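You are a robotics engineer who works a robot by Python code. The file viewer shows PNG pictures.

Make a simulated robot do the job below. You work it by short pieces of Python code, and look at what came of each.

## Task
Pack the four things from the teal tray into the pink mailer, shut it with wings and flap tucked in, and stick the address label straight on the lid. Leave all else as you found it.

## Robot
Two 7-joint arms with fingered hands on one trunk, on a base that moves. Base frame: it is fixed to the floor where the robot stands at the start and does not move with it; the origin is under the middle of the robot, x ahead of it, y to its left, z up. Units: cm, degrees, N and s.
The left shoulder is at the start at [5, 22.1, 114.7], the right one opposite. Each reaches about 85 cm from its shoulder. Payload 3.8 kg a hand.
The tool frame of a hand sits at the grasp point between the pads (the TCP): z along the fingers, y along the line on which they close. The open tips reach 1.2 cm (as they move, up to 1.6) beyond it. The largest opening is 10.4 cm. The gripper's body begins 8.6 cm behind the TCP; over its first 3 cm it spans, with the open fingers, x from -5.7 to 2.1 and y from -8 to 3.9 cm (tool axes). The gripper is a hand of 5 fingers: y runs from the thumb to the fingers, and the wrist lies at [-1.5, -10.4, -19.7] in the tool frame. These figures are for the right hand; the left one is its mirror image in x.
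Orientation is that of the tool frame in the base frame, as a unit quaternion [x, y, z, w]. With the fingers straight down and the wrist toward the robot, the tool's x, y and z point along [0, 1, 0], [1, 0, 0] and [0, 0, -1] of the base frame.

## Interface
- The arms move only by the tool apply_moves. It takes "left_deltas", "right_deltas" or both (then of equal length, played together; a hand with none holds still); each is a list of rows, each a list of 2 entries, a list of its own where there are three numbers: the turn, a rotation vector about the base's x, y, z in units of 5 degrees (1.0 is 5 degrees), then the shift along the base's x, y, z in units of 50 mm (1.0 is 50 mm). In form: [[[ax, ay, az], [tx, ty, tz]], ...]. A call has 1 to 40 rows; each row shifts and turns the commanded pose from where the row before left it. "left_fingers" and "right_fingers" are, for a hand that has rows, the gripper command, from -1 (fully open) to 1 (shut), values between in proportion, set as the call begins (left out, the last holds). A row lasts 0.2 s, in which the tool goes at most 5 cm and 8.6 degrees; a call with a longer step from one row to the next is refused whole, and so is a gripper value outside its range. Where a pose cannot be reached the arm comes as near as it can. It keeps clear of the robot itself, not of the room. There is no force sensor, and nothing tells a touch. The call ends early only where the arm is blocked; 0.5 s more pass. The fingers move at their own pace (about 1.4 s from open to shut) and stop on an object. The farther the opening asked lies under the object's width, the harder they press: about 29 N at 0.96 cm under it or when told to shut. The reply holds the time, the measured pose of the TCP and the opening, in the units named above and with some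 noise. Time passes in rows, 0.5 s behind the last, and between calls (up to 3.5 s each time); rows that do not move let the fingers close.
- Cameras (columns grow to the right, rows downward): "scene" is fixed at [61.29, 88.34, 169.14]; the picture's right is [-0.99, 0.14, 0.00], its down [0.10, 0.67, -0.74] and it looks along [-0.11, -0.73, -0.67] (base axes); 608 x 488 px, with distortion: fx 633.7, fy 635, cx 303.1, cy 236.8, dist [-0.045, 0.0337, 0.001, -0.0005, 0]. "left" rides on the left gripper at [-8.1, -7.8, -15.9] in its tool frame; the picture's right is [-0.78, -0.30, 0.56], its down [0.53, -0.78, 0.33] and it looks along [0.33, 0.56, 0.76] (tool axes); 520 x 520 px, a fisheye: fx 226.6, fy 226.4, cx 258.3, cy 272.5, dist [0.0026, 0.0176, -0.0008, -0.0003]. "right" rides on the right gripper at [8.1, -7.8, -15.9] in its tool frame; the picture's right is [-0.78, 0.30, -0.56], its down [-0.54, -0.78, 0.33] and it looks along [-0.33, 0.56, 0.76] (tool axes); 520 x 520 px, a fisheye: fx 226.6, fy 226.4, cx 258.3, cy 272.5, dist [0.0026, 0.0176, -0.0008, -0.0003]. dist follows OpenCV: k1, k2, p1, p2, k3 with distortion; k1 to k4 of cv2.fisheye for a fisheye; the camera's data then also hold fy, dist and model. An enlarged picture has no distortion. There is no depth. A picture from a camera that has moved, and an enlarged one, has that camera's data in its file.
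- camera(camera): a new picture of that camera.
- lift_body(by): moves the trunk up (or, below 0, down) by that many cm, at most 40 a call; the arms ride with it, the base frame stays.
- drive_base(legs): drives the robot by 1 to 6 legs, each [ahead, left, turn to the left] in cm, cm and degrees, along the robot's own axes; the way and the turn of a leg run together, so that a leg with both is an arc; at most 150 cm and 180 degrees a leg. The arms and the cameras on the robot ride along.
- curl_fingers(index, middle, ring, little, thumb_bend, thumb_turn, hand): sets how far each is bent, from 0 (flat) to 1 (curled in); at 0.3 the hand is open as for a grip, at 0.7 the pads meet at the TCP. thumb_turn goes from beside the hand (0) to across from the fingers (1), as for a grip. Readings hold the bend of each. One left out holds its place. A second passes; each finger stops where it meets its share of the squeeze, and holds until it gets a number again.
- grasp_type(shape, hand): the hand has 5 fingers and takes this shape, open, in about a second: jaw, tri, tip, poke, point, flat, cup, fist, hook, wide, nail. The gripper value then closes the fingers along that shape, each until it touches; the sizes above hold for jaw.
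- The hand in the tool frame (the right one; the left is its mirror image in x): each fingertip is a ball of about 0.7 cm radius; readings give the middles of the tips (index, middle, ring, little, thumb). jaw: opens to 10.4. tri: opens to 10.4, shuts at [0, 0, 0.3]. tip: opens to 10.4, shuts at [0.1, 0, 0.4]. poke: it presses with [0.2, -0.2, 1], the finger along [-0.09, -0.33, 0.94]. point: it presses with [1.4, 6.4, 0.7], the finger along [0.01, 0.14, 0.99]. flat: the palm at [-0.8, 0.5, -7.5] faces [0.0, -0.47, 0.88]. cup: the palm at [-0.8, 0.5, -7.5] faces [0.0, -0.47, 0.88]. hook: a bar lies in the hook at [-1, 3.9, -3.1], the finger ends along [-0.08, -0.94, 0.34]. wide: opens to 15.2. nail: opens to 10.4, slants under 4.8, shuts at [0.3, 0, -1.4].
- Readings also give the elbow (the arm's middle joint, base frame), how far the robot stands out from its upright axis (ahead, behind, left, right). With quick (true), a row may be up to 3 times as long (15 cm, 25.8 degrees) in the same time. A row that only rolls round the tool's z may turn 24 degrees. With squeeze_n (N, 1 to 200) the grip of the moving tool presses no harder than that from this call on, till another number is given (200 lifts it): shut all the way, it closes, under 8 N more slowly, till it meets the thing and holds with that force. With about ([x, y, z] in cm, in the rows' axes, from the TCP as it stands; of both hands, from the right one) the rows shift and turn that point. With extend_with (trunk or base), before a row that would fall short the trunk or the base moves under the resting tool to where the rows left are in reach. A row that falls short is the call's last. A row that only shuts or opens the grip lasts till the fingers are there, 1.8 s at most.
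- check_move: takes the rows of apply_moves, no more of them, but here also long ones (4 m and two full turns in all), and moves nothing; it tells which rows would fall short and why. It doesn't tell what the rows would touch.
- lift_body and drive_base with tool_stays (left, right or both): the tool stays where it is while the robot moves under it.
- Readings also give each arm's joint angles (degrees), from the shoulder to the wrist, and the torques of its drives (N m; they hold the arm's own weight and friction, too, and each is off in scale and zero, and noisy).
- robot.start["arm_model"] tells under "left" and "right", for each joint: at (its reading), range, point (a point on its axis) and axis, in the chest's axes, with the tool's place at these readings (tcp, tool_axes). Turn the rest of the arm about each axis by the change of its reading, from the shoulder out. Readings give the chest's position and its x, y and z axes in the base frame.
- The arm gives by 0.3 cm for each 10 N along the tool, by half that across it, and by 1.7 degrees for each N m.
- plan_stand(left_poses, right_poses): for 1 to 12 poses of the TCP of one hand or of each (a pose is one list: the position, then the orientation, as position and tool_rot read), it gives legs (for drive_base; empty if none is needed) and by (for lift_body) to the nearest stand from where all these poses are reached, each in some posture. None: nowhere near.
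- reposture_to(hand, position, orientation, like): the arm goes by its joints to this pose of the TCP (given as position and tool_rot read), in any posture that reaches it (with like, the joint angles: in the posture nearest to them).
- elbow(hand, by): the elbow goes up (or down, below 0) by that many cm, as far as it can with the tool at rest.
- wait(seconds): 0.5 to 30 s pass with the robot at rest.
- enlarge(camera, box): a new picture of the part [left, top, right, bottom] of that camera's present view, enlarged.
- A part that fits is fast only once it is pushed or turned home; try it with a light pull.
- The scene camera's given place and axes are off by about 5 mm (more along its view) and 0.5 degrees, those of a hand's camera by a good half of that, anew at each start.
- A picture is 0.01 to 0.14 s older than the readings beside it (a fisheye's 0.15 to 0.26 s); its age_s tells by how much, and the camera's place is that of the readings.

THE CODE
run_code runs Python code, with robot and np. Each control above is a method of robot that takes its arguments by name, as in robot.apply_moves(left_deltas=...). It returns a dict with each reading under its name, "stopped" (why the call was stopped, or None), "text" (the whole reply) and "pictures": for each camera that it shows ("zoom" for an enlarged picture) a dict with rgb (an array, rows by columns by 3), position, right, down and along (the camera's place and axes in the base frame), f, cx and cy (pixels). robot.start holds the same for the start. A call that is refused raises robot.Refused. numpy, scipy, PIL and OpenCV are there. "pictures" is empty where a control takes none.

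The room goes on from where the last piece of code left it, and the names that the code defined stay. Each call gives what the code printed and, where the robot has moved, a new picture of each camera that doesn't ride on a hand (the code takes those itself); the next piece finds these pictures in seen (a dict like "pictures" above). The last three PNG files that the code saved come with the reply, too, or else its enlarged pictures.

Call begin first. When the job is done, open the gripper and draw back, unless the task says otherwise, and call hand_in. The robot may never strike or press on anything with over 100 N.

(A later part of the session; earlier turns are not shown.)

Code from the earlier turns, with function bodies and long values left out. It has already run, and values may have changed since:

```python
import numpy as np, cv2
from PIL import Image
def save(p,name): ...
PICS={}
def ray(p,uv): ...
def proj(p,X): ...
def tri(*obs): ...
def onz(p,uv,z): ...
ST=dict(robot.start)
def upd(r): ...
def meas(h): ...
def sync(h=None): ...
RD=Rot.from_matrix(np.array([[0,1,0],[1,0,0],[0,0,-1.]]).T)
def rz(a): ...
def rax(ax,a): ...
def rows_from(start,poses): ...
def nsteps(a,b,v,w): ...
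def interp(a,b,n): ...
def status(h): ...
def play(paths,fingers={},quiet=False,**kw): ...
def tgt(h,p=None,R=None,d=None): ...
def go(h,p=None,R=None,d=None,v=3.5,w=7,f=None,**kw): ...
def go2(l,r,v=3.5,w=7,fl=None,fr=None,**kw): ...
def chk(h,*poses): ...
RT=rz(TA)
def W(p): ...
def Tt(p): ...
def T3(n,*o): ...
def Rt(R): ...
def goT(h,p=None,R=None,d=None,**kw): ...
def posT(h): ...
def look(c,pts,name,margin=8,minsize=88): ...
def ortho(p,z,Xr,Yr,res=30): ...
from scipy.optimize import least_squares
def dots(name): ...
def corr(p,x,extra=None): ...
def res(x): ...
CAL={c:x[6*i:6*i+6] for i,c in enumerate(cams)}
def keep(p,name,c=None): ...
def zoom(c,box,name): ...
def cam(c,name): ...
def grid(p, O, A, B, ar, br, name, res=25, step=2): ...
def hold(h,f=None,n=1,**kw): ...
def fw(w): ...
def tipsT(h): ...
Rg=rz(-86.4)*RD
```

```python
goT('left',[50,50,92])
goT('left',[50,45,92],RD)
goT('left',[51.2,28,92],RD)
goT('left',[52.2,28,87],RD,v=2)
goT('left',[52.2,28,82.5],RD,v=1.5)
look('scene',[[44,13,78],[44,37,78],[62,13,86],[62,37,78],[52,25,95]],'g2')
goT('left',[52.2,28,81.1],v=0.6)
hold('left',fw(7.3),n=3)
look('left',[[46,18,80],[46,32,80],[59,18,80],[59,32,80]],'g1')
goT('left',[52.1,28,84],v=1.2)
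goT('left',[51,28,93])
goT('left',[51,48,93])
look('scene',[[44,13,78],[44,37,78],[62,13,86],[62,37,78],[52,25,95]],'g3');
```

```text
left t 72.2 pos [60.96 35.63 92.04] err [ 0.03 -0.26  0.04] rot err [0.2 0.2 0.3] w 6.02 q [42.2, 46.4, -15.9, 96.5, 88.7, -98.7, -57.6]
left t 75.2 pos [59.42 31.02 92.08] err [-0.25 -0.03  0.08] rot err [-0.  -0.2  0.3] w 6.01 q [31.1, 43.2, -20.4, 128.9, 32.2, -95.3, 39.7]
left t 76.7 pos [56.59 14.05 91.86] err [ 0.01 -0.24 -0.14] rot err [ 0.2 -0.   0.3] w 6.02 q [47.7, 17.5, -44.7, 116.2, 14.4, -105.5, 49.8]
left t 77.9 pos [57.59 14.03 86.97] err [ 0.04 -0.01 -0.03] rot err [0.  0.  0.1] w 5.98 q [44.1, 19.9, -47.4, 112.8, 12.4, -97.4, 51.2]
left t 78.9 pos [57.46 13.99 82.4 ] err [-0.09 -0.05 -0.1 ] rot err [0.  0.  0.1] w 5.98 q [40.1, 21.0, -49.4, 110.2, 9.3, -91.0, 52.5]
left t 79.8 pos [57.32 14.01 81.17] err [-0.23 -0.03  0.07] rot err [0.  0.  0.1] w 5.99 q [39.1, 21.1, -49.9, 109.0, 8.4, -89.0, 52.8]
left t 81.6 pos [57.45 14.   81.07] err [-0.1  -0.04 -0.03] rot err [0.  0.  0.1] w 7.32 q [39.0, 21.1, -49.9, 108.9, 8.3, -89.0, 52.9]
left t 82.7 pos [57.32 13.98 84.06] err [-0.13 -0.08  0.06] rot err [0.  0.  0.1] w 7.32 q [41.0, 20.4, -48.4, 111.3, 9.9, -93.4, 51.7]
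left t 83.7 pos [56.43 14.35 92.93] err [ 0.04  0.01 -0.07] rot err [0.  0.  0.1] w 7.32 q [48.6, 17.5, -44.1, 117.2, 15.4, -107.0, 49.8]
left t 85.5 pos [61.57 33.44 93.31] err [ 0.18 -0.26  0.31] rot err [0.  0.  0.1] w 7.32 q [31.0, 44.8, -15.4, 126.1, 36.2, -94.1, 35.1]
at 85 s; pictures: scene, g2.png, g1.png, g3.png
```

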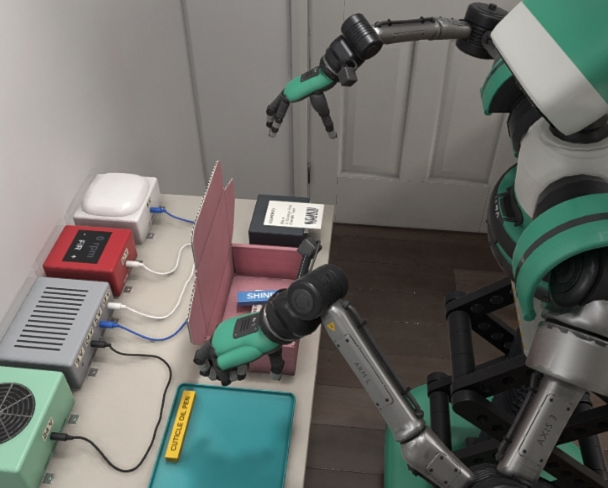

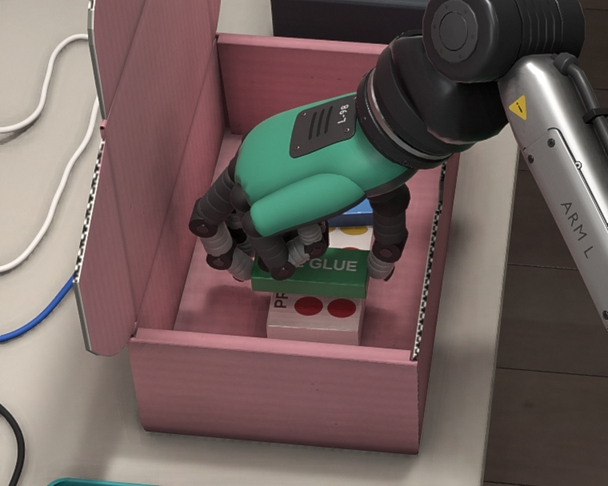

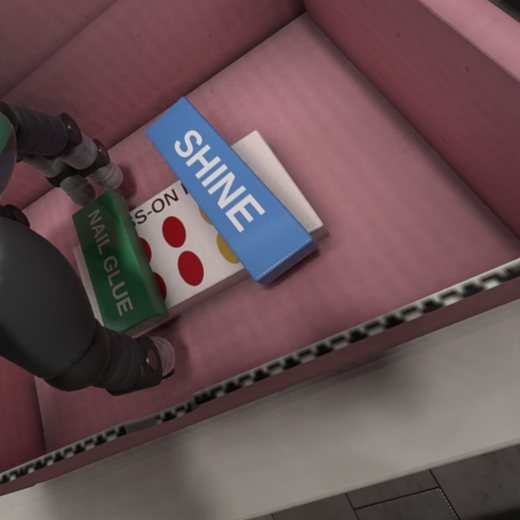

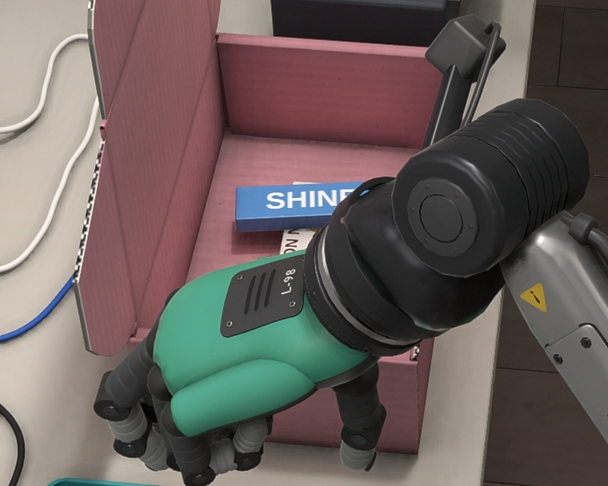

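```python
goT('left',[56,51,88],RD,f=fw(3.0))
goT('left',[61.7,49.1,84],RD,v=2)
goT('left',[61.7,49.1,81.5],RD,v=1.5)
print(tipsT('left'))
look('left',[[58,42,80],[58,56,80],[66,42,80],[66,56,80]],'g1')
look('scene',[[52,38,78],[52,56,78],[68,38,78],[68,56,78],[58,45,90]],'g3')
grid('c',[0,0,78.9],[0,-1,0],[1,0,0],(-63,-39),(54,68),'g2',step=1);
```

```text
left t 86.6 pos [66.87 35.23 88.01] err [-0.12 -0.12  0.01] rot err [0.  0.  0.1] w 3.25 q [30.2, 43.7, -17.1, 113.1, 34.2, -82.7, 28.6]
left t 88.0 pos [71.93 32.16 84.02] err [-0.1   0.07  0.02] rot err [0.  0.  0.1] w 3.07 q [37.8, 35.4, -24.3, 97.7, 28.7, -76.3, 25.6]
left t 89.0 pos [71.94 32.17 81.59] err [-0.09  0.08  0.09] rot err [0.  0.  0.1] w 3.07 q [35.8, 34.9, -24.9, 96.0, 27.3, -72.8, 25.6]
[[63.8  48.26 81.11]
 [63.78 50.03 81.25]
 [60.84 51.71 87.13]
 [60.69 52.76 87.78]
 [59.31 49.05 81.3 ]]
at 89 s; pictures: scene, g1.png, g3.png, g2.png
```

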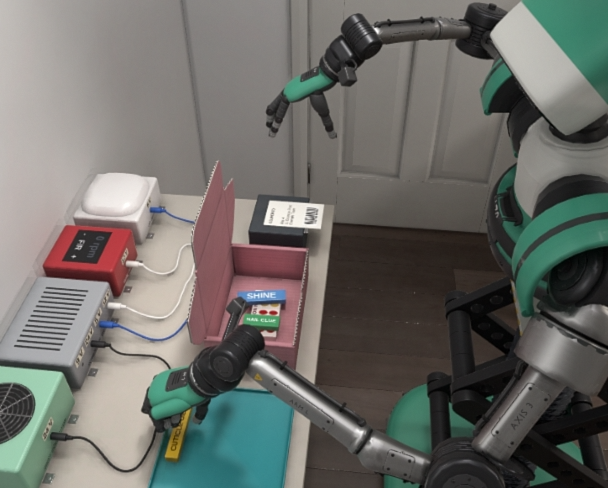

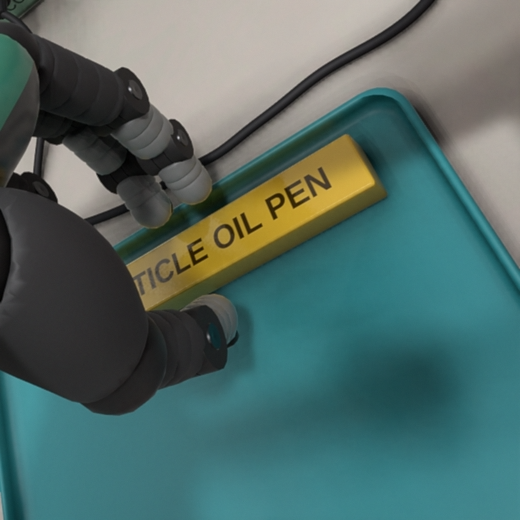

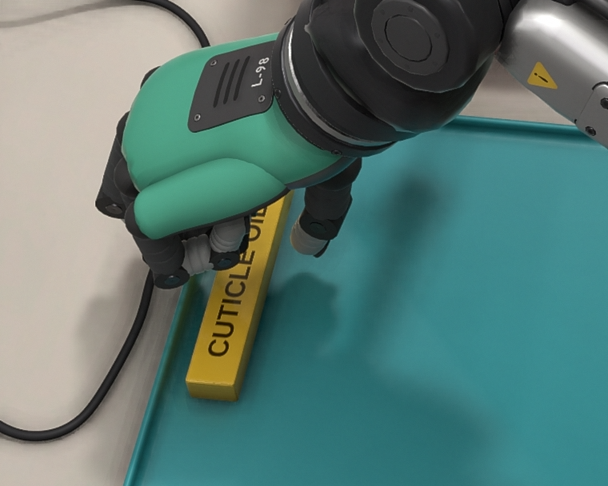

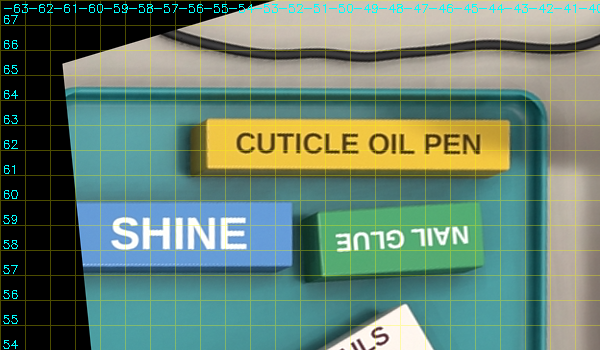

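```python
goT('left',[61.8,49.1,79.85],RD,v=0.6)
look('left',[[58,42,80],[58,56,80],[66,42,80],[66,56,80]],'g1')
goT('left',[60.6,49.1,79.8],RD,v=0.4)
goT('left',[59.2,49.1,79.6],RD,v=0.5)
look('left',[[56,42,80],[56,56,80],[66,42,80],[66,56,80]],'g2')
look('scene',[[52,38,78],[52,56,78],[68,38,78],[68,56,78],[58,45,90]],'g3');
```

```text
left t 90.0 pos [71.96 32.1  79.87] err [-0.17  0.04  0.02] rot err [-0.1 -0.1  0.1] w 3.08 q [34.8, 34.4, -25.4, 94.5, 26.5, -70.5, 25.5]
left t 91.2 pos [70.82 32.32 79.69] err [-0.14 -0.04 -0.11] rot err [0.  0.  0.1] w 3.08 q [32.6, 35.6, -24.8, 97.5, 26.3, -71.1, 26.6]
left t 92.2 pos [69.54 32.78 79.73] err [-0.07  0.07  0.13] rot err [-0.1 -0.1  0.3] w 3.08 q [30.0, 36.9, -24.0, 100.8, 26.1, -71.4, 27.8]
at 92 s; pictures: scene, g1.png, g2.png, g3.png
```

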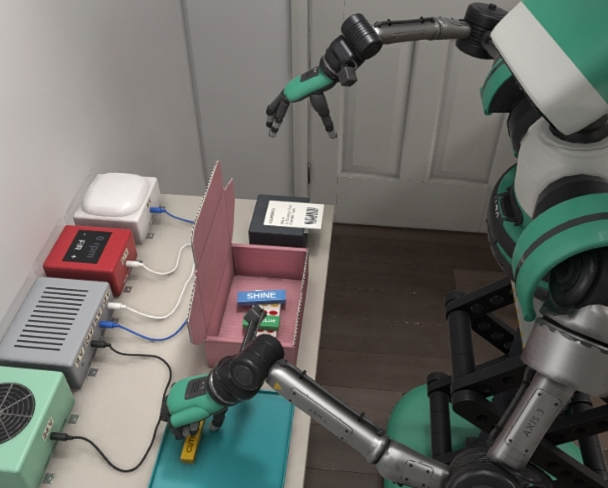

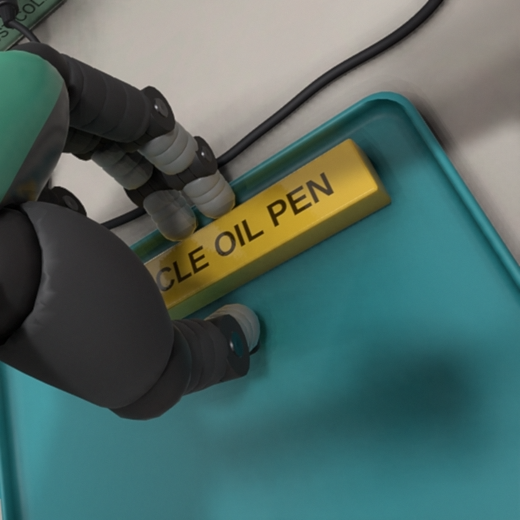

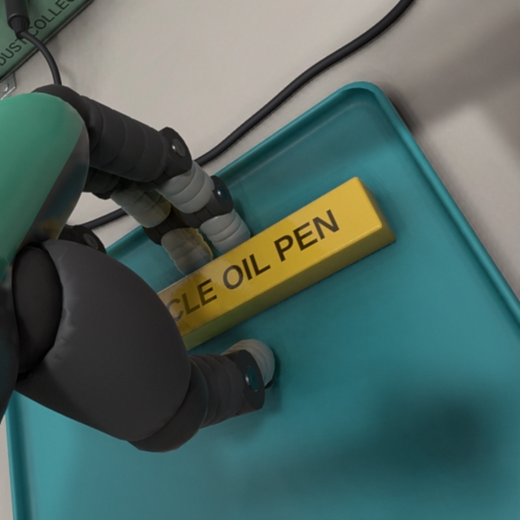

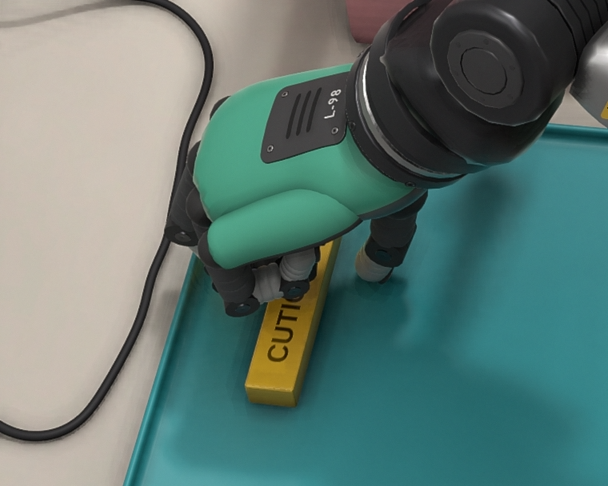

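```python
goT('left',[59.5,49.1,79.55],RD,v=0.5)
hold('left',1.0,n=1,squeeze_n=8); hold('left',n=3); print(ST['left_fingertips'])
goT('left',d=[0,0,3],v=1)
goT('left',[52,49,85],v=2.5)
look('left',[[48,42,85],[48,56,85],[57,42,85],[57,56,85]],'g1')
assert ST['left_grip_width']>1.0
goT('left',[51.5,47,92])
goT('left',[51.5,25.3,92])
goT('left',[52.6,25.3,84],v=2)
look('scene',[[44,13,78],[44,37,78],[62,13,86],[62,37,78],[52,25,95]],'g2')
look('left',[[46,18,82],[46,32,82],[59,18,82],[59,32,82]],'g3');
```

```text
left t 92.7 pos [69.91 32.72 79.67] err [0.01 0.08 0.12] rot err [0.  0.  0.1] w 3.08 q [30.6, 36.6, -24.2, 99.9, 26.2, -71.3, 27.4]
left t 94.2 pos [69.89 32.7  79.66] err [-0.01  0.06  0.11] rot err [0.  0.  0.1] w 1.68 q [30.6, 36.6, -24.2, 100.0, 26.2, -71.2, 27.4]
left t 95.1 pos [69.89 32.7  79.66] err [-0.01  0.06  0.11] rot err [0.  0.  0.1] w 1.68 q [30.6, 36.6, -24.2, 100.0, 26.2, -71.2, 27.4]
[[-0.92, 1.37, 0.42], [0.85, 1.36, 0.39], [2.53, -0.47, -6.49], [3.67, -0.61, -7.0], [-0.02, -1.72, 0.28]]
left t 96.1 pos [69.89 32.64 82.68] err [-0.01  0.    0.13] rot err [0.  0.  0.1] w 1.69 q [32.5, 37.3, -23.1, 102.6, 27.9, -75.4, 27.4]
left t 97.5 pos [62.74 34.45 85.03] err [0.13 0.03 0.03] rot err [-0.1 -0.1  0.1] w 1.69 q [21.1, 45.6, -17.4, 120.9, 30.2, -80.3, 34.2]
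left t 98.4 pos [61.75 32.54 91.85] err [ 0.12 -0.07 -0.15] rot err [ 0.1 -0.1  0.1] w 1.63 q [30.8, 43.7, -17.7, 125.4, 33.9, -92.9, 35.8]
left t 100.3 pos [55.89 11.46 92.07] err [-0.3  -0.14  0.07] rot err [-0.2  0.   0.3] w 1.63 q [49.6, 13.7, -47.2, 113.3, 13.0, -106.0, 51.7]
left t 101.8 pos [57.04 11.18 84.24] err [-0.22 -0.14  0.24] rot err [-0.3  0.   0.3] w 1.64 q [43.0, 16.1, -50.4, 107.7, 8.5, -93.8, 53.0]
at 102 s; pictures: scene, g1.png, g2.png, g3.png
```

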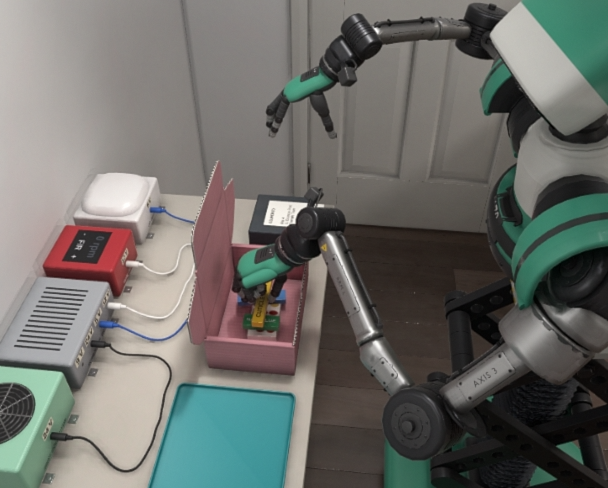

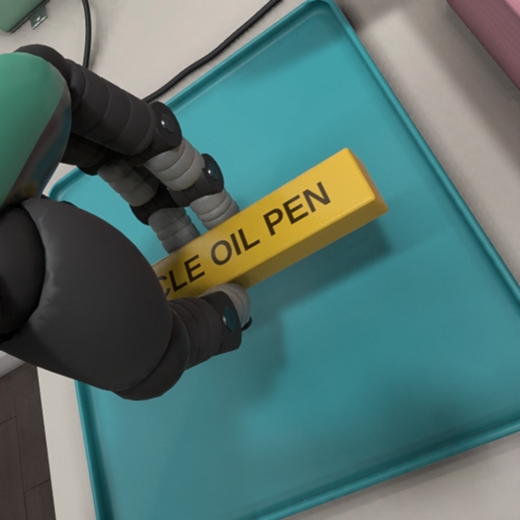

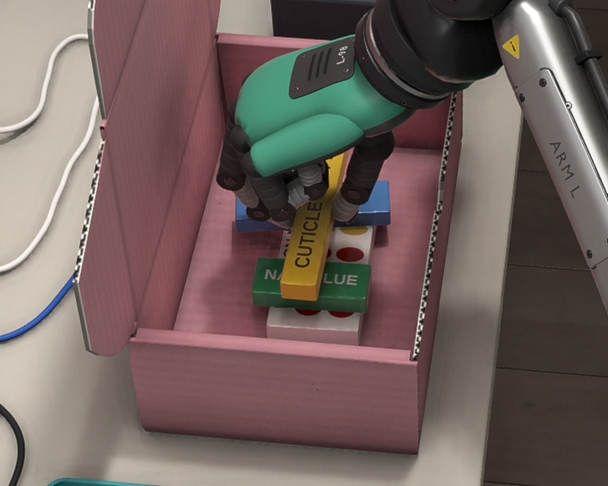

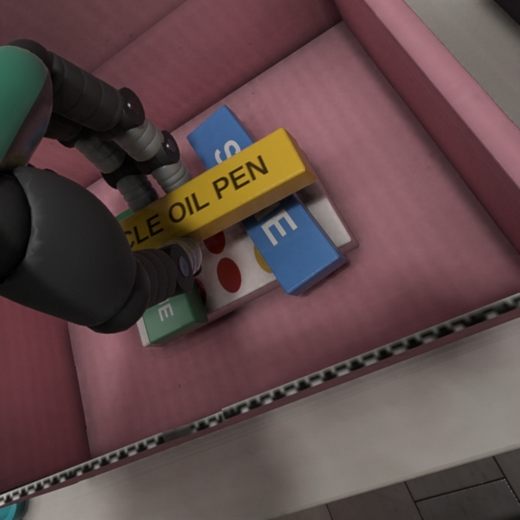

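```python
goT('left',[52.7,25.3,82.45],v=0.5)
hold('left',fw(3.8),n=3)
goT('left',[52.5,25.3,86],v=1.2)
goT('left',[50.5,26,94])
look('left',[[45,14,82],[45,37,82],[60,14,82],[60,37,82]],'g3')
goT('left',[50,52,96])
look('scene',[[44,13,78],[44,37,78],[62,13,86],[62,37,78],[52,25,95]],'g2')
look('left',[[58,10,86],[58,43,86],[60,10,108],[60,43,108],[45,37,86]],'g1');
```

```text
left t 102.9 pos [57.27 11.19 82.59] err [-0.09 -0.11  0.14] rot err [-0.4 -0.   0.3] w 1.47 q [41.8, 16.5, -51.0, 106.5, 7.6, -91.5, 53.3]
left t 104.7 pos [57.27 11.16 82.55] err [-0.09 -0.14  0.1 ] rot err [-0.4 -0.   0.3] w 3.73 q [41.8, 16.5, -51.0, 106.4, 7.6, -91.4, 53.3]
left t 105.8 pos [56.99 11.47 85.96] err [-0.17  0.12 -0.04] rot err [-0.3  0.   0.2] w 3.73 q [44.7, 16.2, -49.8, 109.2, 10.0, -96.3, 52.8]
left t 106.8 pos [55.22 12.6  93.96] err [-0.18  0.07 -0.04] rot err [-0.3  0.   0.4] w 3.73 q [49.9, 14.0, -45.1, 116.7, 14.0, -109.5, 50.8]
left t 108.8 pos [61.22 37.84 95.93] err [-0.21  0.02 -0.07] rot err [-0.6  0.2  0.3] w 3.73 q [26.9, 46.3, -3.5, 127.6, 42.2, -96.8, 29.3]
at 109 s; pictures: scene, g3.png, g2.png, g1.png
```

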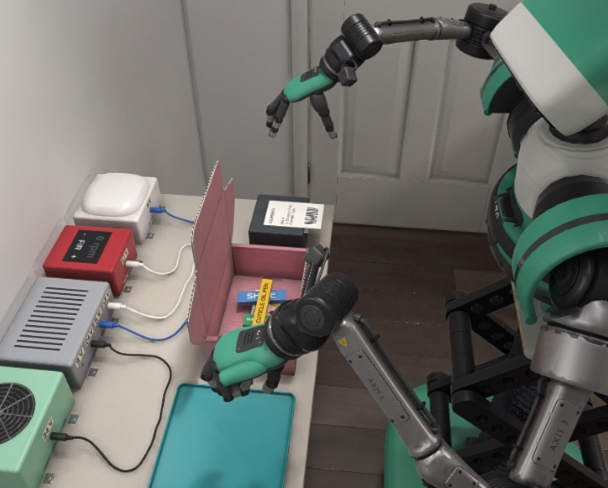

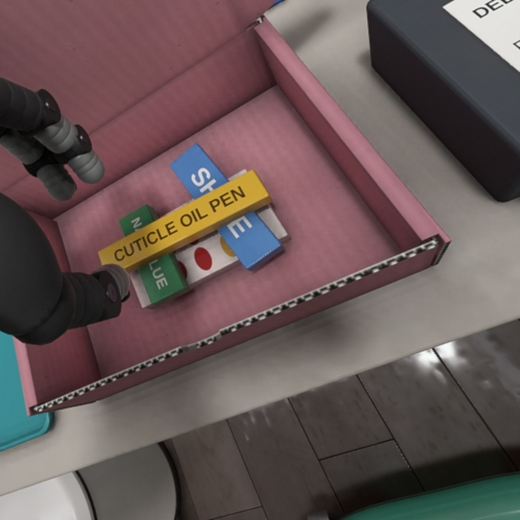

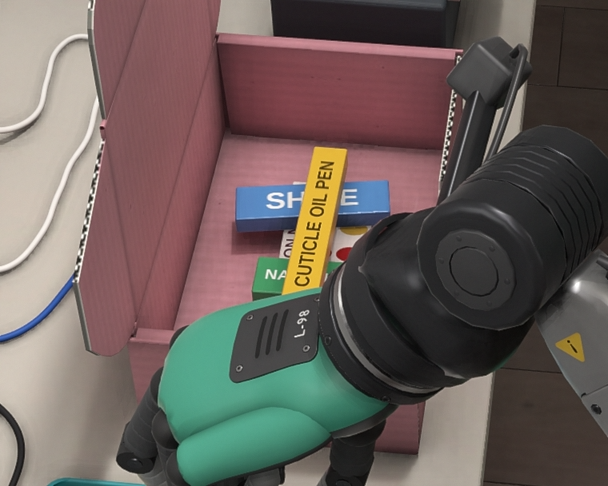

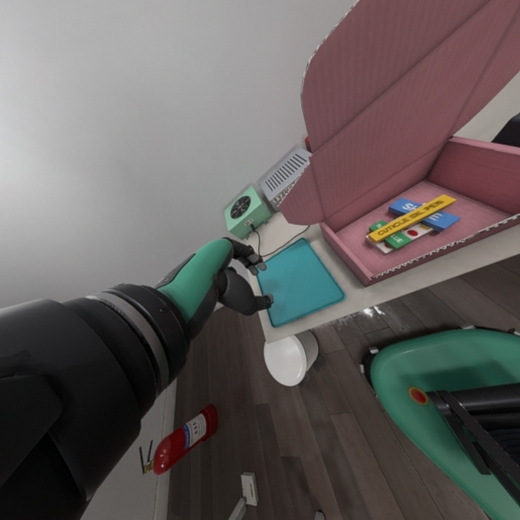

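```python
T3('wing R tip',('a',(327,182)),('Z0',(248,78)))
PICS['Z0c']=corr(PICS['Z0'],CAL['scene']); PICS['b1c']=corr(PICS['b1'],CAL['right']); PICS['L0c']=corr(PICS['L0'],CAL['left'])
T3('wing R tip',('a',(327,182)),('Z0c',(248,78)))
T3('lid R corner',('a',(243,205)),('Z0c',(230,98)),('b1c',(392,320)))
T3('lid L corner',('a',(96,309)),('c1',(140,128)),('b1c',(207,120)))
T3('wing L tip',('a',(82,335)),('c1',(115,275)),('b1c',(151,95)))
grid('a',[60.1,0,0],[0,-1,0],[0,0,1],(-46,-4),(76,112),'g1',res=20)
look('scene',[[58,8,86],[58,43,86],[62,10,108],[62,43,108],[52,37,86]],'g2')
```

```text
wing R tip T [60.81  7.55 96.86] [0.21, 0.21]
wing R tip T [59.87  8.15 97.34] [0.01, 0.01]
lid R corner T [ 59.81  15.21 100.58] [0.38, 0.09, 0.34]
lid L corner T [ 59.94  35.75 100.29] [0.31, 0.19, 0.24]
wing L tip T [60.06 42.62 97.34] [0.27, 0.08, 0.27]
at 109 s; pictures: g1.png, g2.png
```

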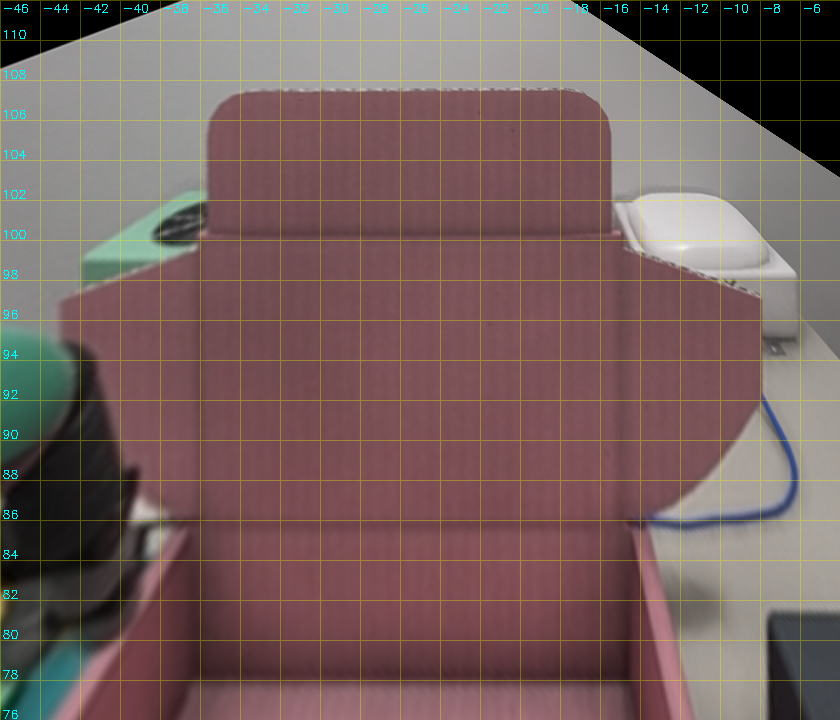

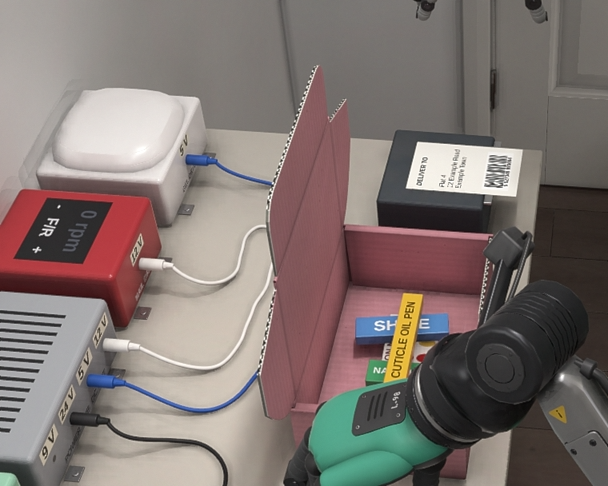

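```python
BOX=dict(x=59.85,y=25.35,a=0.0); HZ=85.8; LL=14.55; HW=10.4; FL=7.1
def boxpt(p,B=None):
    B=B or BOX; return rz(B['a']).apply(np.array(p,float))+np.array([B['x'],B['y'],0])
def lidax(th):
    t=np.radians(th); return np.array([-np.cos(t),0,np.sin(t)]),np.array([np.sin(t),0,np.cos(t)])  # along lid, outer normal
def lidpt(th,s,y,n=0,B=None):
    e,nn=lidax(th); return boxpt(np.array([0,y,HZ])+s*e+n*nn,B)
def wingpt(th,ph,side,s,w,n=0,B=None):
    p=np.radians(ph); return lidpt(th,s,side*(HW+w*np.cos(p)+n*np.sin(p)),-w*np.sin(p)+n*np.cos(p),B)
def flappt(th,ph,w,y,n=0,B=None):
    p=np.radians(ph); return lidpt(th,LL+w*np.cos(p)+n*np.sin(p),y,-w*np.sin(p)+n*np.cos(p),B)
WING=[(0.2,0),(0.3,1),(0.7,2),(1.4,3),(2.4,4),(3.6,5),(5,6),(6.3,6.9),(11.5,6.9),(13.9,0)]
def wire(th,pl,pr,pf,B=None):
    L_=[[boxpt([x,y,z],B) for x,y in [(0.15,11.4),(-14.95,11.4),(-14.95,-11.4),(0.15,-11.4),(0.15,11.4)]] for z in (77.8,HZ)]
    L_.append([lidpt(th,s,y,0,B) for s,y in [(0,HW),(LL,HW),(LL,-HW),(0,-HW)]])
    L_.append([wingpt(th,pl,1,s,w,0,B) for s,w in WING]); L_.append([wingpt(th,pr,-1,s,w,0,B) for s,w in WING])
    L_.append([flappt(th,pf,w,y,0,B) for w,y in [(0,10.1),(5,10.1),(6.5,9.5),(FL,8),(FL,-8),(6.5,-9.5),(5,-10.1),(0,-10.1)]])
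    return L_
def over(name,th,pl,pr,pf,B=None,out=None):
    p=PICS[name]; im=p['rgb'].copy()
    for l in wire(th,pl,pr,pf,B):
        l=np.array(l); pts=np.concatenate([np.linspace(a,b,8) for a,b in zip(l[:-1],l[1:])])
        cv2.polylines(im,[(proj(p,W(pts))*16).astype(np.int32)],False,(0,255,0),1,cv2.LINE_AA,4)
    Image.fromarray(im).save((out or name)+'.png')
MB=[[43,7,78],[43,44,78],[62,7,78],[62,44,78],[60,15,108],[60,36,108],[45,25,100]]
goT('left',[52,54,96],rz(-45)*RD)
upd(robot.grasp_type(shape='point',hand='left')); print(ST['left_fingertips'],ST['left_bend'])
upd(robot.grasp_type(shape='point',hand='right')); print(ST['right_fingertips'],ST['right_bend'])
goT('right',[44,6,100],rz(50)*RD)
look('scene',MB+[[52,58,96],[52,58,115]],'g1'); over('g1',90,0,0,0)
cam('right','g2'); over('g2',90,0,0,0); cam('left','g3'); over('g3',90,0,0,0)
```

```text
left t 110.6 pos [63.74 39.2  95.87] err [-0.12 -0.06 -0.13] rot err [0.1 0.3 0.1] w 3.73 q [33.2, 48.7, -1.5, 108.1, 73.1, -91.1, -21.5]
[[-1.38, 6.39, -0.09], [0.97, -0.7, -5.52], [2.55, -0.97, -5.57], [3.66, -1.08, -6.21], [-1.75, 3.3, -2.69]] [0.28, 0.98, 0.96, 0.97, 0.97, 0.6]
[[1.46, 6.53, -0.12], [-0.96, -0.6, -5.55], [-2.49, -1.02, -5.72], [-3.85, -1.06, -6.11], [1.94, 3.23, -2.67]] [0.27, 0.99, 0.96, 0.96, 0.98, 0.59]
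right t 115.9 pos [44.34 -5.33 99.85] err [ 0.24 -0.12 -0.15] rot err [-0.3  0.   0.2] w 9.61 q [59.7, 73.8, -39.8, 128.2, 90.5, -69.5, -0.9]
at 116 s; pictures: scene, g1.png, g2.png, g3.png
```

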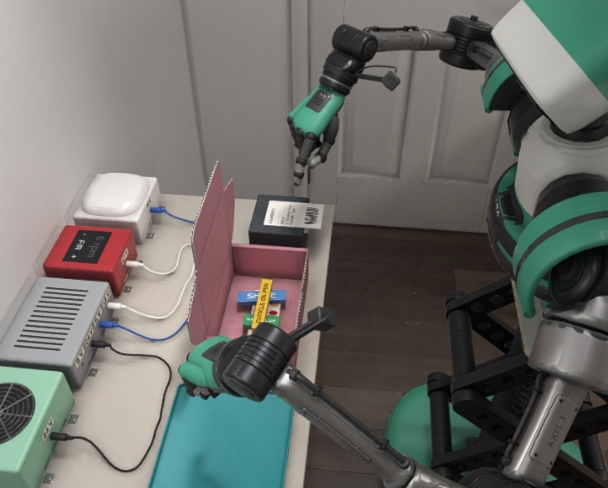

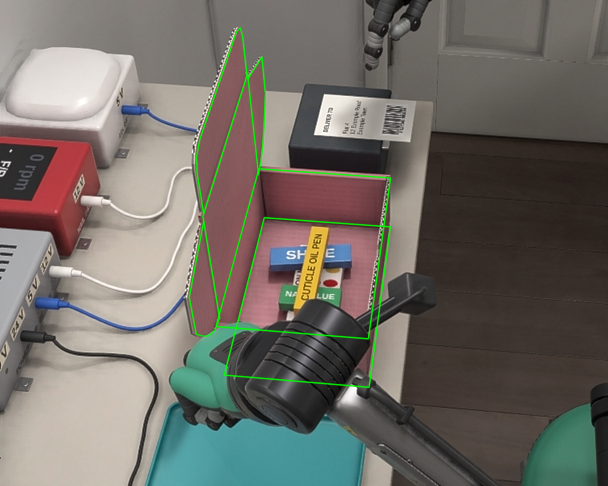

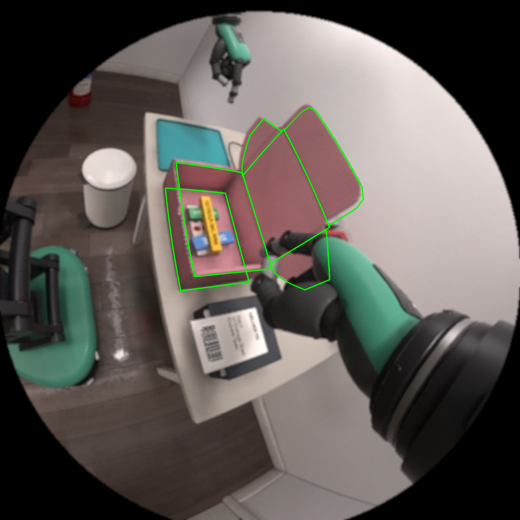

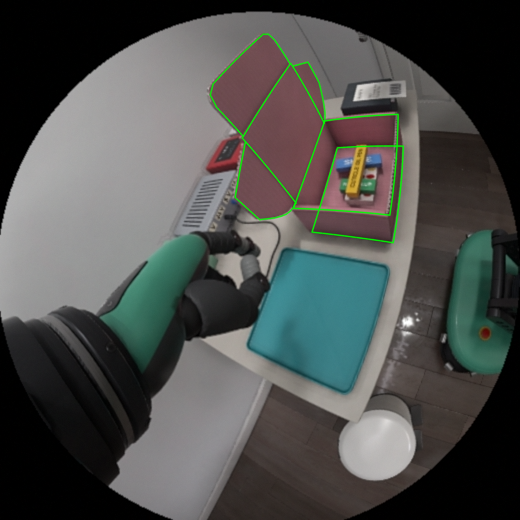

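```python
for tb,tt in [(0.5,1.0),(0.75,1.0),(1.0,1.0)]:
    upd(robot.curl_fingers(hand='left',thumb_bend=tb,thumb_turn=tt)); upd(robot.wait(seconds=0.5)); print(tb,tt,ST['left_fingertips'],ST['left_bend'])
p=posT('left')
look('right',[p+[0,0,-3],p+[0,0,15],p+[8,-6,0],p+[-8,8,8]],'g1');look('left',[p+[0,0,-3],p+[0,0,5],p+[8,-6,0],p+[-4,4,4]],'g2');
```

```text
0.5 1.0 [[-1.41, 6.24, -0.02], [0.95, -0.76, -5.78], [2.45, -0.89, -6.26], [3.74, -0.98, -6.66], [-0.95, -0.15, -0.23]] [0.28, 1.0, 1.0, 1.0, 0.73, 0.93]
0.75 1.0 [[-1.41, 6.24, -0.02], [0.95, -0.76, -5.78], [2.45, -0.89, -6.26], [3.74, -0.98, -6.66], [-0.6, 0.44, -0.45]] [0.28, 1.0, 1.0, 1.0, 0.77, 0.95]
1.0 1.0 [[-1.41, 6.24, -0.02], [0.95, -0.76, -5.78], [2.45, -0.89, -6.26], [3.74, -0.98, -6.66], [-1.2, 2.96, -1.95]] [0.28, 1.0, 1.0, 1.0, 1.0, 0.92]
at 121 s; pictures: scene, g1.png, g2.png
```

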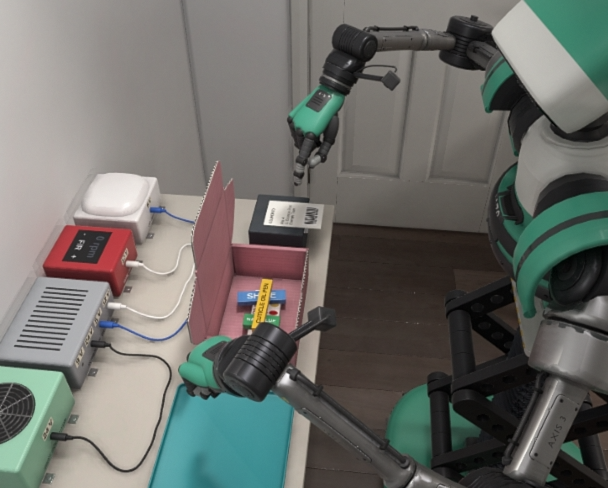

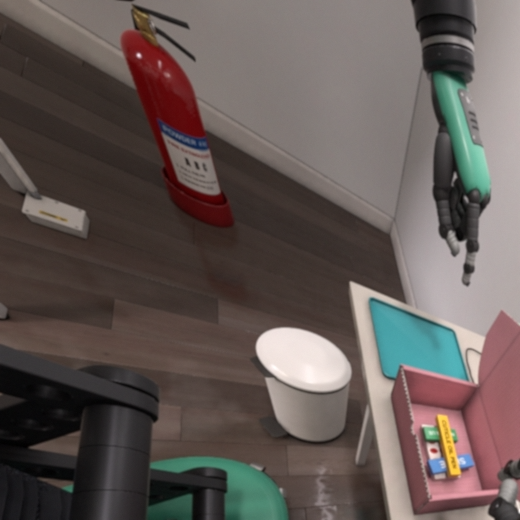

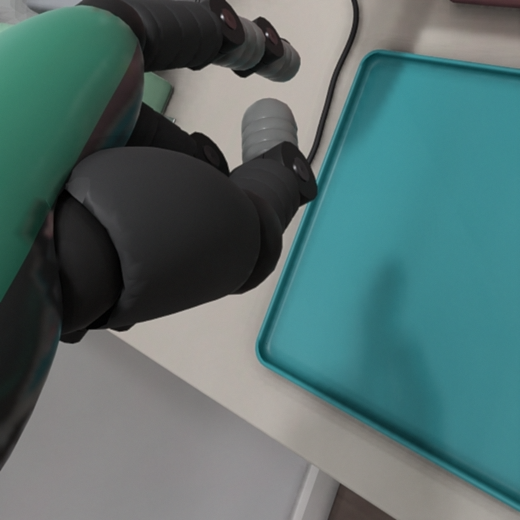

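```python
for h in ['left','right']:
    upd(robot.curl_fingers(hand=h,index=0.12,thumb_bend=1.0,thumb_turn=0.6)); upd(robot.wait(seconds=1)); print(ST[h+'_fingertips'],ST[h+'_bend'])
TIP={h:np.array(ST[h+'_fingertips'][0]) for h in ['left','right']}
def tp(h,tip,R): # TCP pose (world) that puts the index tip at T-point tip with T-orientation R
    return (W(np.array(tip,float)-R.apply(TIP[h])),RT*R)
def gotip(h,tip,R,**kw):
    p,Rr=tp(h,tip,R); return go(h,p,Rr,**kw)
RL=rz(-75)*RD; RR=rz(75)*RD
chk('left',tp('left',[58,47,94],RL),tp('left',[62,46,94],RL),tp('left',[62,41,94],RL),tp('left',[55,33,94],RL),tp('left',[54,35.5,89],RL))
chk('right',tp('right',[58,3,94],RR),tp('right',[62,4,94],RR),tp('right',[62,9.5,94],RR),tp('right',[55,18,94],RR),tp('right',[54,15,89],RR))
```

```text
[[-0.98, 7.9, -0.81], [0.95, -0.76, -5.78], [2.45, -0.89, -6.26], [3.74, -0.98, -6.66], [-2.09, 3.17, -2.49]] [0.14, 1.0, 1.0, 1.0, 1.0, 0.85]
[[1.07, 8.26, -1.03], [-0.99, -0.73, -5.7], [-2.43, -1.08, -6.14], [-3.68, -0.98, -6.75], [2.29, 3.56, -3.44]] [0.11, 1.0, 1.0, 1.0, 1.0, 0.81]
every row is in reach
left fingertips at the last pose, as now bent (base frame): [[61.0, 20.8, 89.0], [62.8, 29.7, 93.7], [64.2, 29.9, 94.3], [65.5, 30.0, 94.7], [59.8, 25.7, 90.5]]
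every row is in reach
right fingertips at the last pose, as now bent (base frame): [[56.3, 1.1, 89.1], [53.6, -7.8, 93.7], [54.8, -8.8, 94.2], [55.8, -9.3, 94.7], [52.9, -2.4, 91.5]]
at 125 s; pictures: scene
```

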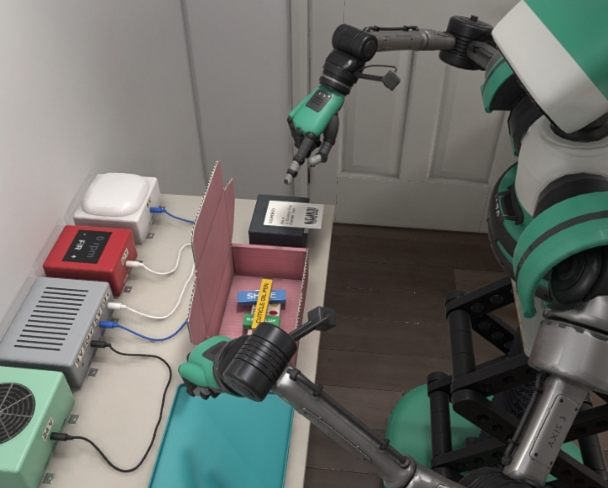

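```python
goT('right',[42,4,102],rz(50)*RD)
gotip('left',[57,47.5,94],RL)
gotip('left',[62.2,46,94],RL)
gotip('left',[62,41,94],RL,v=2)
def arc(h,side,th,p0,p1,s=8.2,w=5.0,n=1.0,R=None,step=7,**kw):
    k=max(1,int(np.ceil(abs(p1-p0)/step)))
    return play({h:[tp(h,wingpt(th,p,side,s,w,n),R) for p in np.linspace(p0,p1,k+1)[1:]]},**kw)
arc('left',1,90,-10,45,R=RL)
look('scene',MB,'g1'); over('g1',90,45,0,0)
look('right',MB,'g2'); over('g2',90,45,0,0); cam('left','g3'); over('g3',90,45,0,0)
```

```text
right t 126.2 pos [ 42.    -6.65 101.93] err [ 0.34 -0.01 -0.07] rot err [-0.2 -0.   0.3] w 3.96 q [59.1, 81.2, -36.2, 130.6, 97.8, -68.3, -3.3]
left t 127.7 pos [67.85 39.7  92.9 ] err [-0.03 -0.15 -0.1 ] rot err [-0.1 -0.1 -0. ] w 3.9 q [48.9, 43.1, -13.0, 81.6, 81.5, -99.6, -59.6]
left t 128.5 pos [72.34 37.02 92.86] err [-0.2  -0.08 -0.14] rot err [0.  0.  0.1] w 3.9 q [60.6, 36.1, -19.3, 66.3, 76.4, -98.7, -64.1]
left t 129.4 pos [71.1  32.2  92.83] err [ 0.01 -0.11 -0.17] rot err [ 0.  -0.1  0.2] w 3.9 q [58.8, 32.9, -20.8, 72.2, 74.7, -96.6, -57.7]
left t 131.5 pos [65.89 32.61 92.94] err [-0.13  0.03 -0.06] rot err [0.1 0.3 0.2] w 3.81 q [48.8, 37.6, -16.7, 88.6, 77.7, -97.1, -50.1]
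at 131 s; pictures: scene, g1.png, g2.png, g3.png
```

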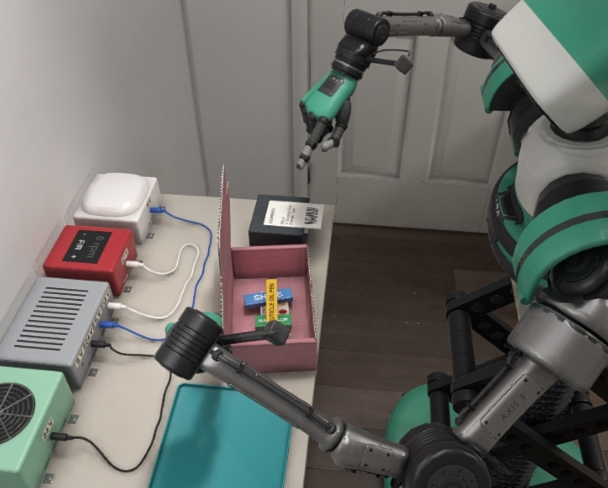

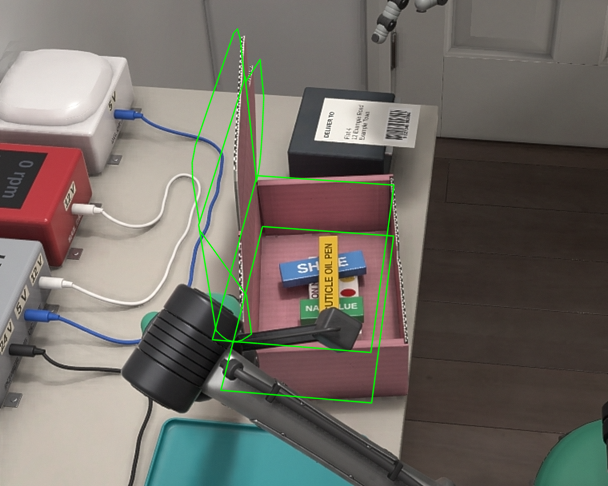

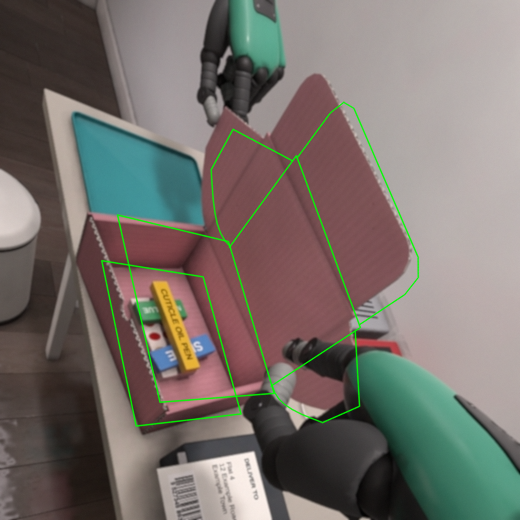

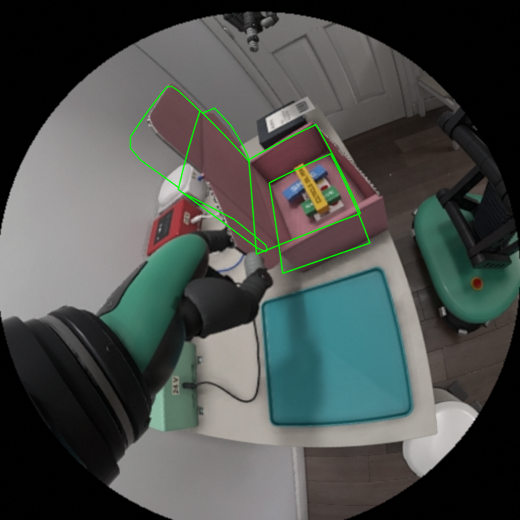

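```python
look('right',MB,'p1'); 
goT('left',d=[2,4,0],v=1.5)
goT('left',d=[0,6,0],v=2)
goT('left',d=[-8,3,2])
look('scene',MB,'g1'); look('right',MB,'g2'); look('left',MB,'g3');
```

```text
left t 132.6 pos [68.81 35.9  92.79] err [-0.15 -0.05 -0.21] rot err [-0.   0.3  0.2] w 3.87 q [52.7, 38.3, -16.6, 79.2, 78.2, -98.4, -57.3]
left t 133.7 pos [70.2  41.74 92.72] err [-0.26 -0.02 -0.28] rot err [-0.1  0.3  0.3] w 3.76 q [54.1, 42.0, -14.4, 72.1, 79.8, -100.9, -65.0]
left t 134.8 pos [63.43 46.5  94.85] err [-0.03 -0.17 -0.15] rot err [0.  0.  0.2] w 3.9 q [37.7, 55.9, -4.5, 90.6, 92.8, -100.2, -59.6]
at 135 s; pictures: scene, g1.png, g2.png, g3.png
```

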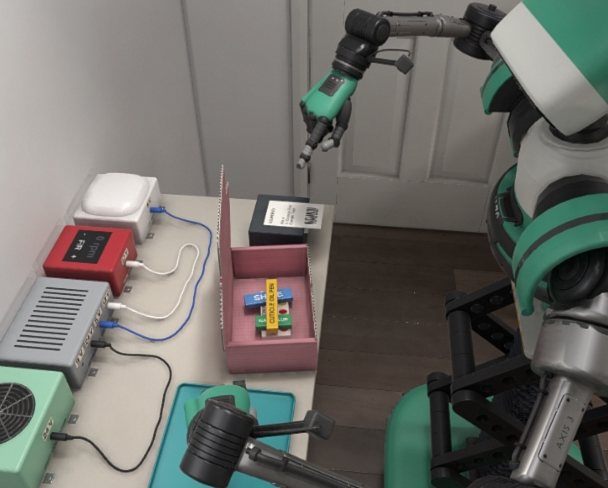

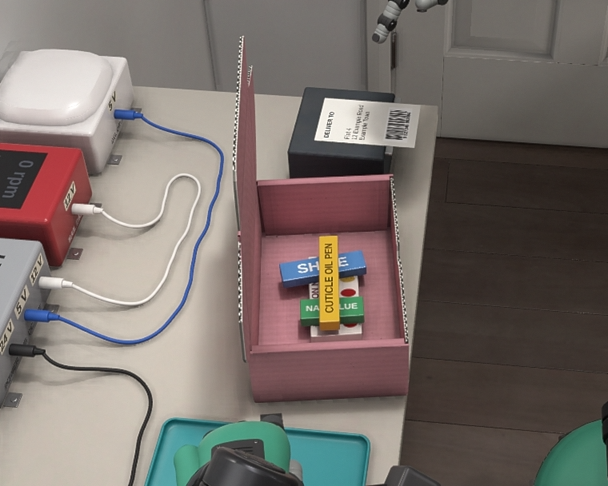

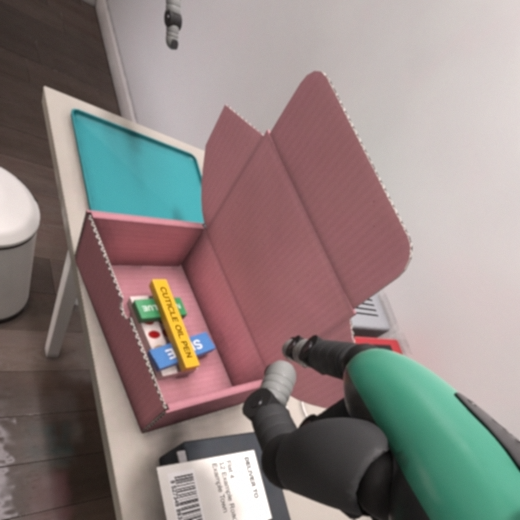

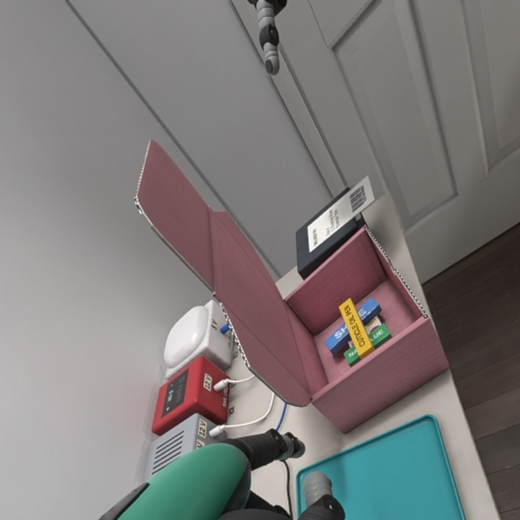

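```python
S=dict(x=59.85,y=25.35,a=0.,th=90.,pl=0.,pr=0.,pf=0.)
def kp(n,s):
    B=dict(x=s['x'],y=s['y'],a=s['a'])
    if n[0] in 'FB' and len(n)==3: return boxpt([-14.95 if n[0]=='F' else .15,11.4 if n[1]=='L' else -11.4,HZ if n[2]=='t' else 77.85],B)
    sd=1 if 'L' in n else -1; ph=s['pl'] if sd>0 else s['pr']
    if n in('lidL','lidR'): return lidpt(s['th'],LL,sd*HW,0,B)
    if n in('wL','wR'): return wingpt(s['th'],ph,sd,11.5,6.9,0,B)
    if n in('wL2','wR2'): return wingpt(s['th'],ph,sd,6.3,6.9,0,B)
    if n in('fL','fR'): return flappt(s['th'],s['pf'],6.5,sd*9.5,0,B)
def fit(obs,free=None,**init):
    S.update(init); free=free or list(S)
    def r(x):
        s=dict(S); s.update(zip(free,x)); o=[]
        for nm,d in obs.items():
            for k,uv in d.items():
                c,dd=ray(PICS[nm],uv); v=W(kp(k,s))-c; o+=list(v-dd*(v@dd))
        return np.r_[o,[(s[k]-S[k])*0.002 for k in free]]
    z=least_squares(r,[S[k] for k in free],loss='soft_l1',f_scale=0.2); S.update(zip(free,[float(v) for v in z.x]))
    BOX.update(x=S['x'],y=S['y'],a=S['a']); print({k:round(v,2) for k,v in S.items()},'rms',np.sqrt(np.mean(z.fun**2)).round(2))
def ov(*names):
    for n in names: over(n,S['th'],S['pl'],S['pr'],S['pf'])
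fit({'g1':{'FLt':(408,343),'FRt':(394,175),'BLt':(248,346),'FLb':(405,396),'BLb':(253,402)},
     'g2':{'FLt':(87,211),'FRt':(165,414),'FRb':(143,432),'lidL':(267,131),'wL':(226,106),'lidR':(353,307),'fL':(320,72)},
     'g3':{'FLt':(431,318),'FLb':(449,368),'BLb':(345,433),'BLt':(311,401),'FRt':(365,224),'lidL':(213,293),'wL':(247,366)}})
ov('g1','g2','g3'); print([kp(k,S).round(1) for k in ['FLt','FRt','BLt','BRt']])
```

```text
{'x': 57.87, 'y': 26.51, 'a': 9.53, 'th': 88.91, 'pl': 1.43, 'pr': 0.0, 'pf': -8.1} rms 0.29
[array([41.2, 35.3, 85.8]), array([45. , 12.8, 85.8]), array([56.1, 37.8, 85.8]), array([59.9, 15.3, 85.8])]
at 135 s; pictures: g1.png, g2.png, g3.png
```

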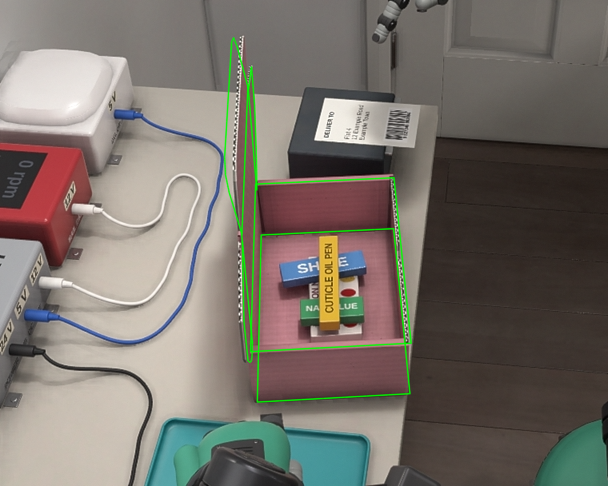

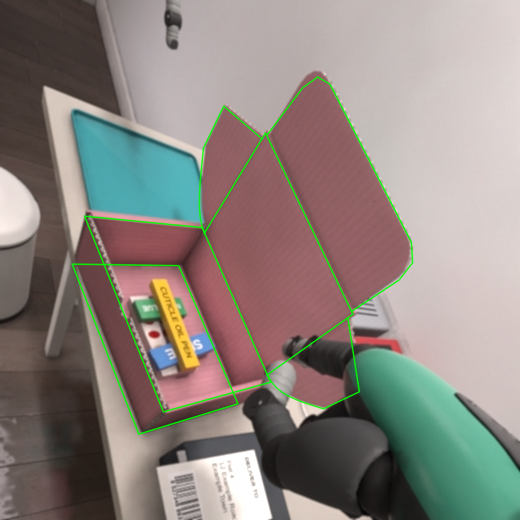

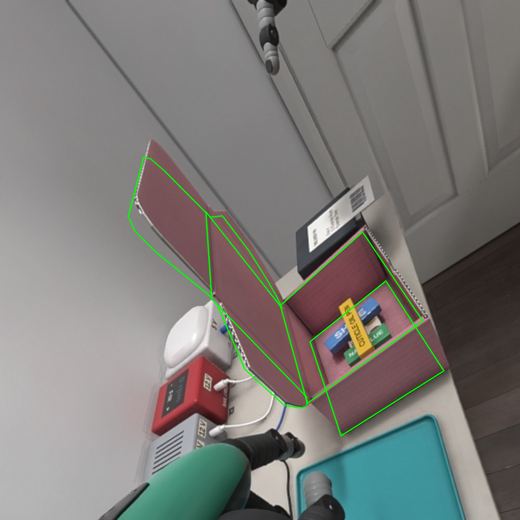

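```python
_look=look; LASTT=[0]
def settle():
    if ST['t']!=LASTT[0]:
        upd(robot.wait(seconds=0.5)); LASTT[0]=ST['t']
def look(c,pts,name,**k):
    settle(); return _look(c,pts,name,**k)
look('left',MB,'g3'); 
upd(robot.grasp_type(shape='jaw',hand='right'))
Rh=rz(9.5)*RD
goT('right',[44,14,98],Rh,f=fw(3.5))
goT('right',boxpt([-14.8,-2.5,91]),Rh)
look('right',[boxpt([-16,-12,86]),boxpt([-16,5,86]),boxpt([-6,-12,86]),boxpt([-6,5,86])],'g2'); look('scene',MB,'g1')
ov('g1','g2','g3')
```

```text
right t 137.9 pos [46.35  2.44 98.04] err [ 0.25 -0.1   0.04] rot err [ 0.2 -0.2 -0.3] w 3.24 q [69.1, 51.2, -54.5, 137.0, 51.5, -95.1, 61.8]
right t 139.1 pos [47.89 10.15 90.75] err [ 0.19  0.18 -0.25] rot err [-0.2  0.  -0.3] w 3.54 q [65.8, 36.7, -68.7, 130.7, 34.4, -95.5, 69.3]
at 140 s; pictures: scene, g1.png, g2.png, g3.png
```

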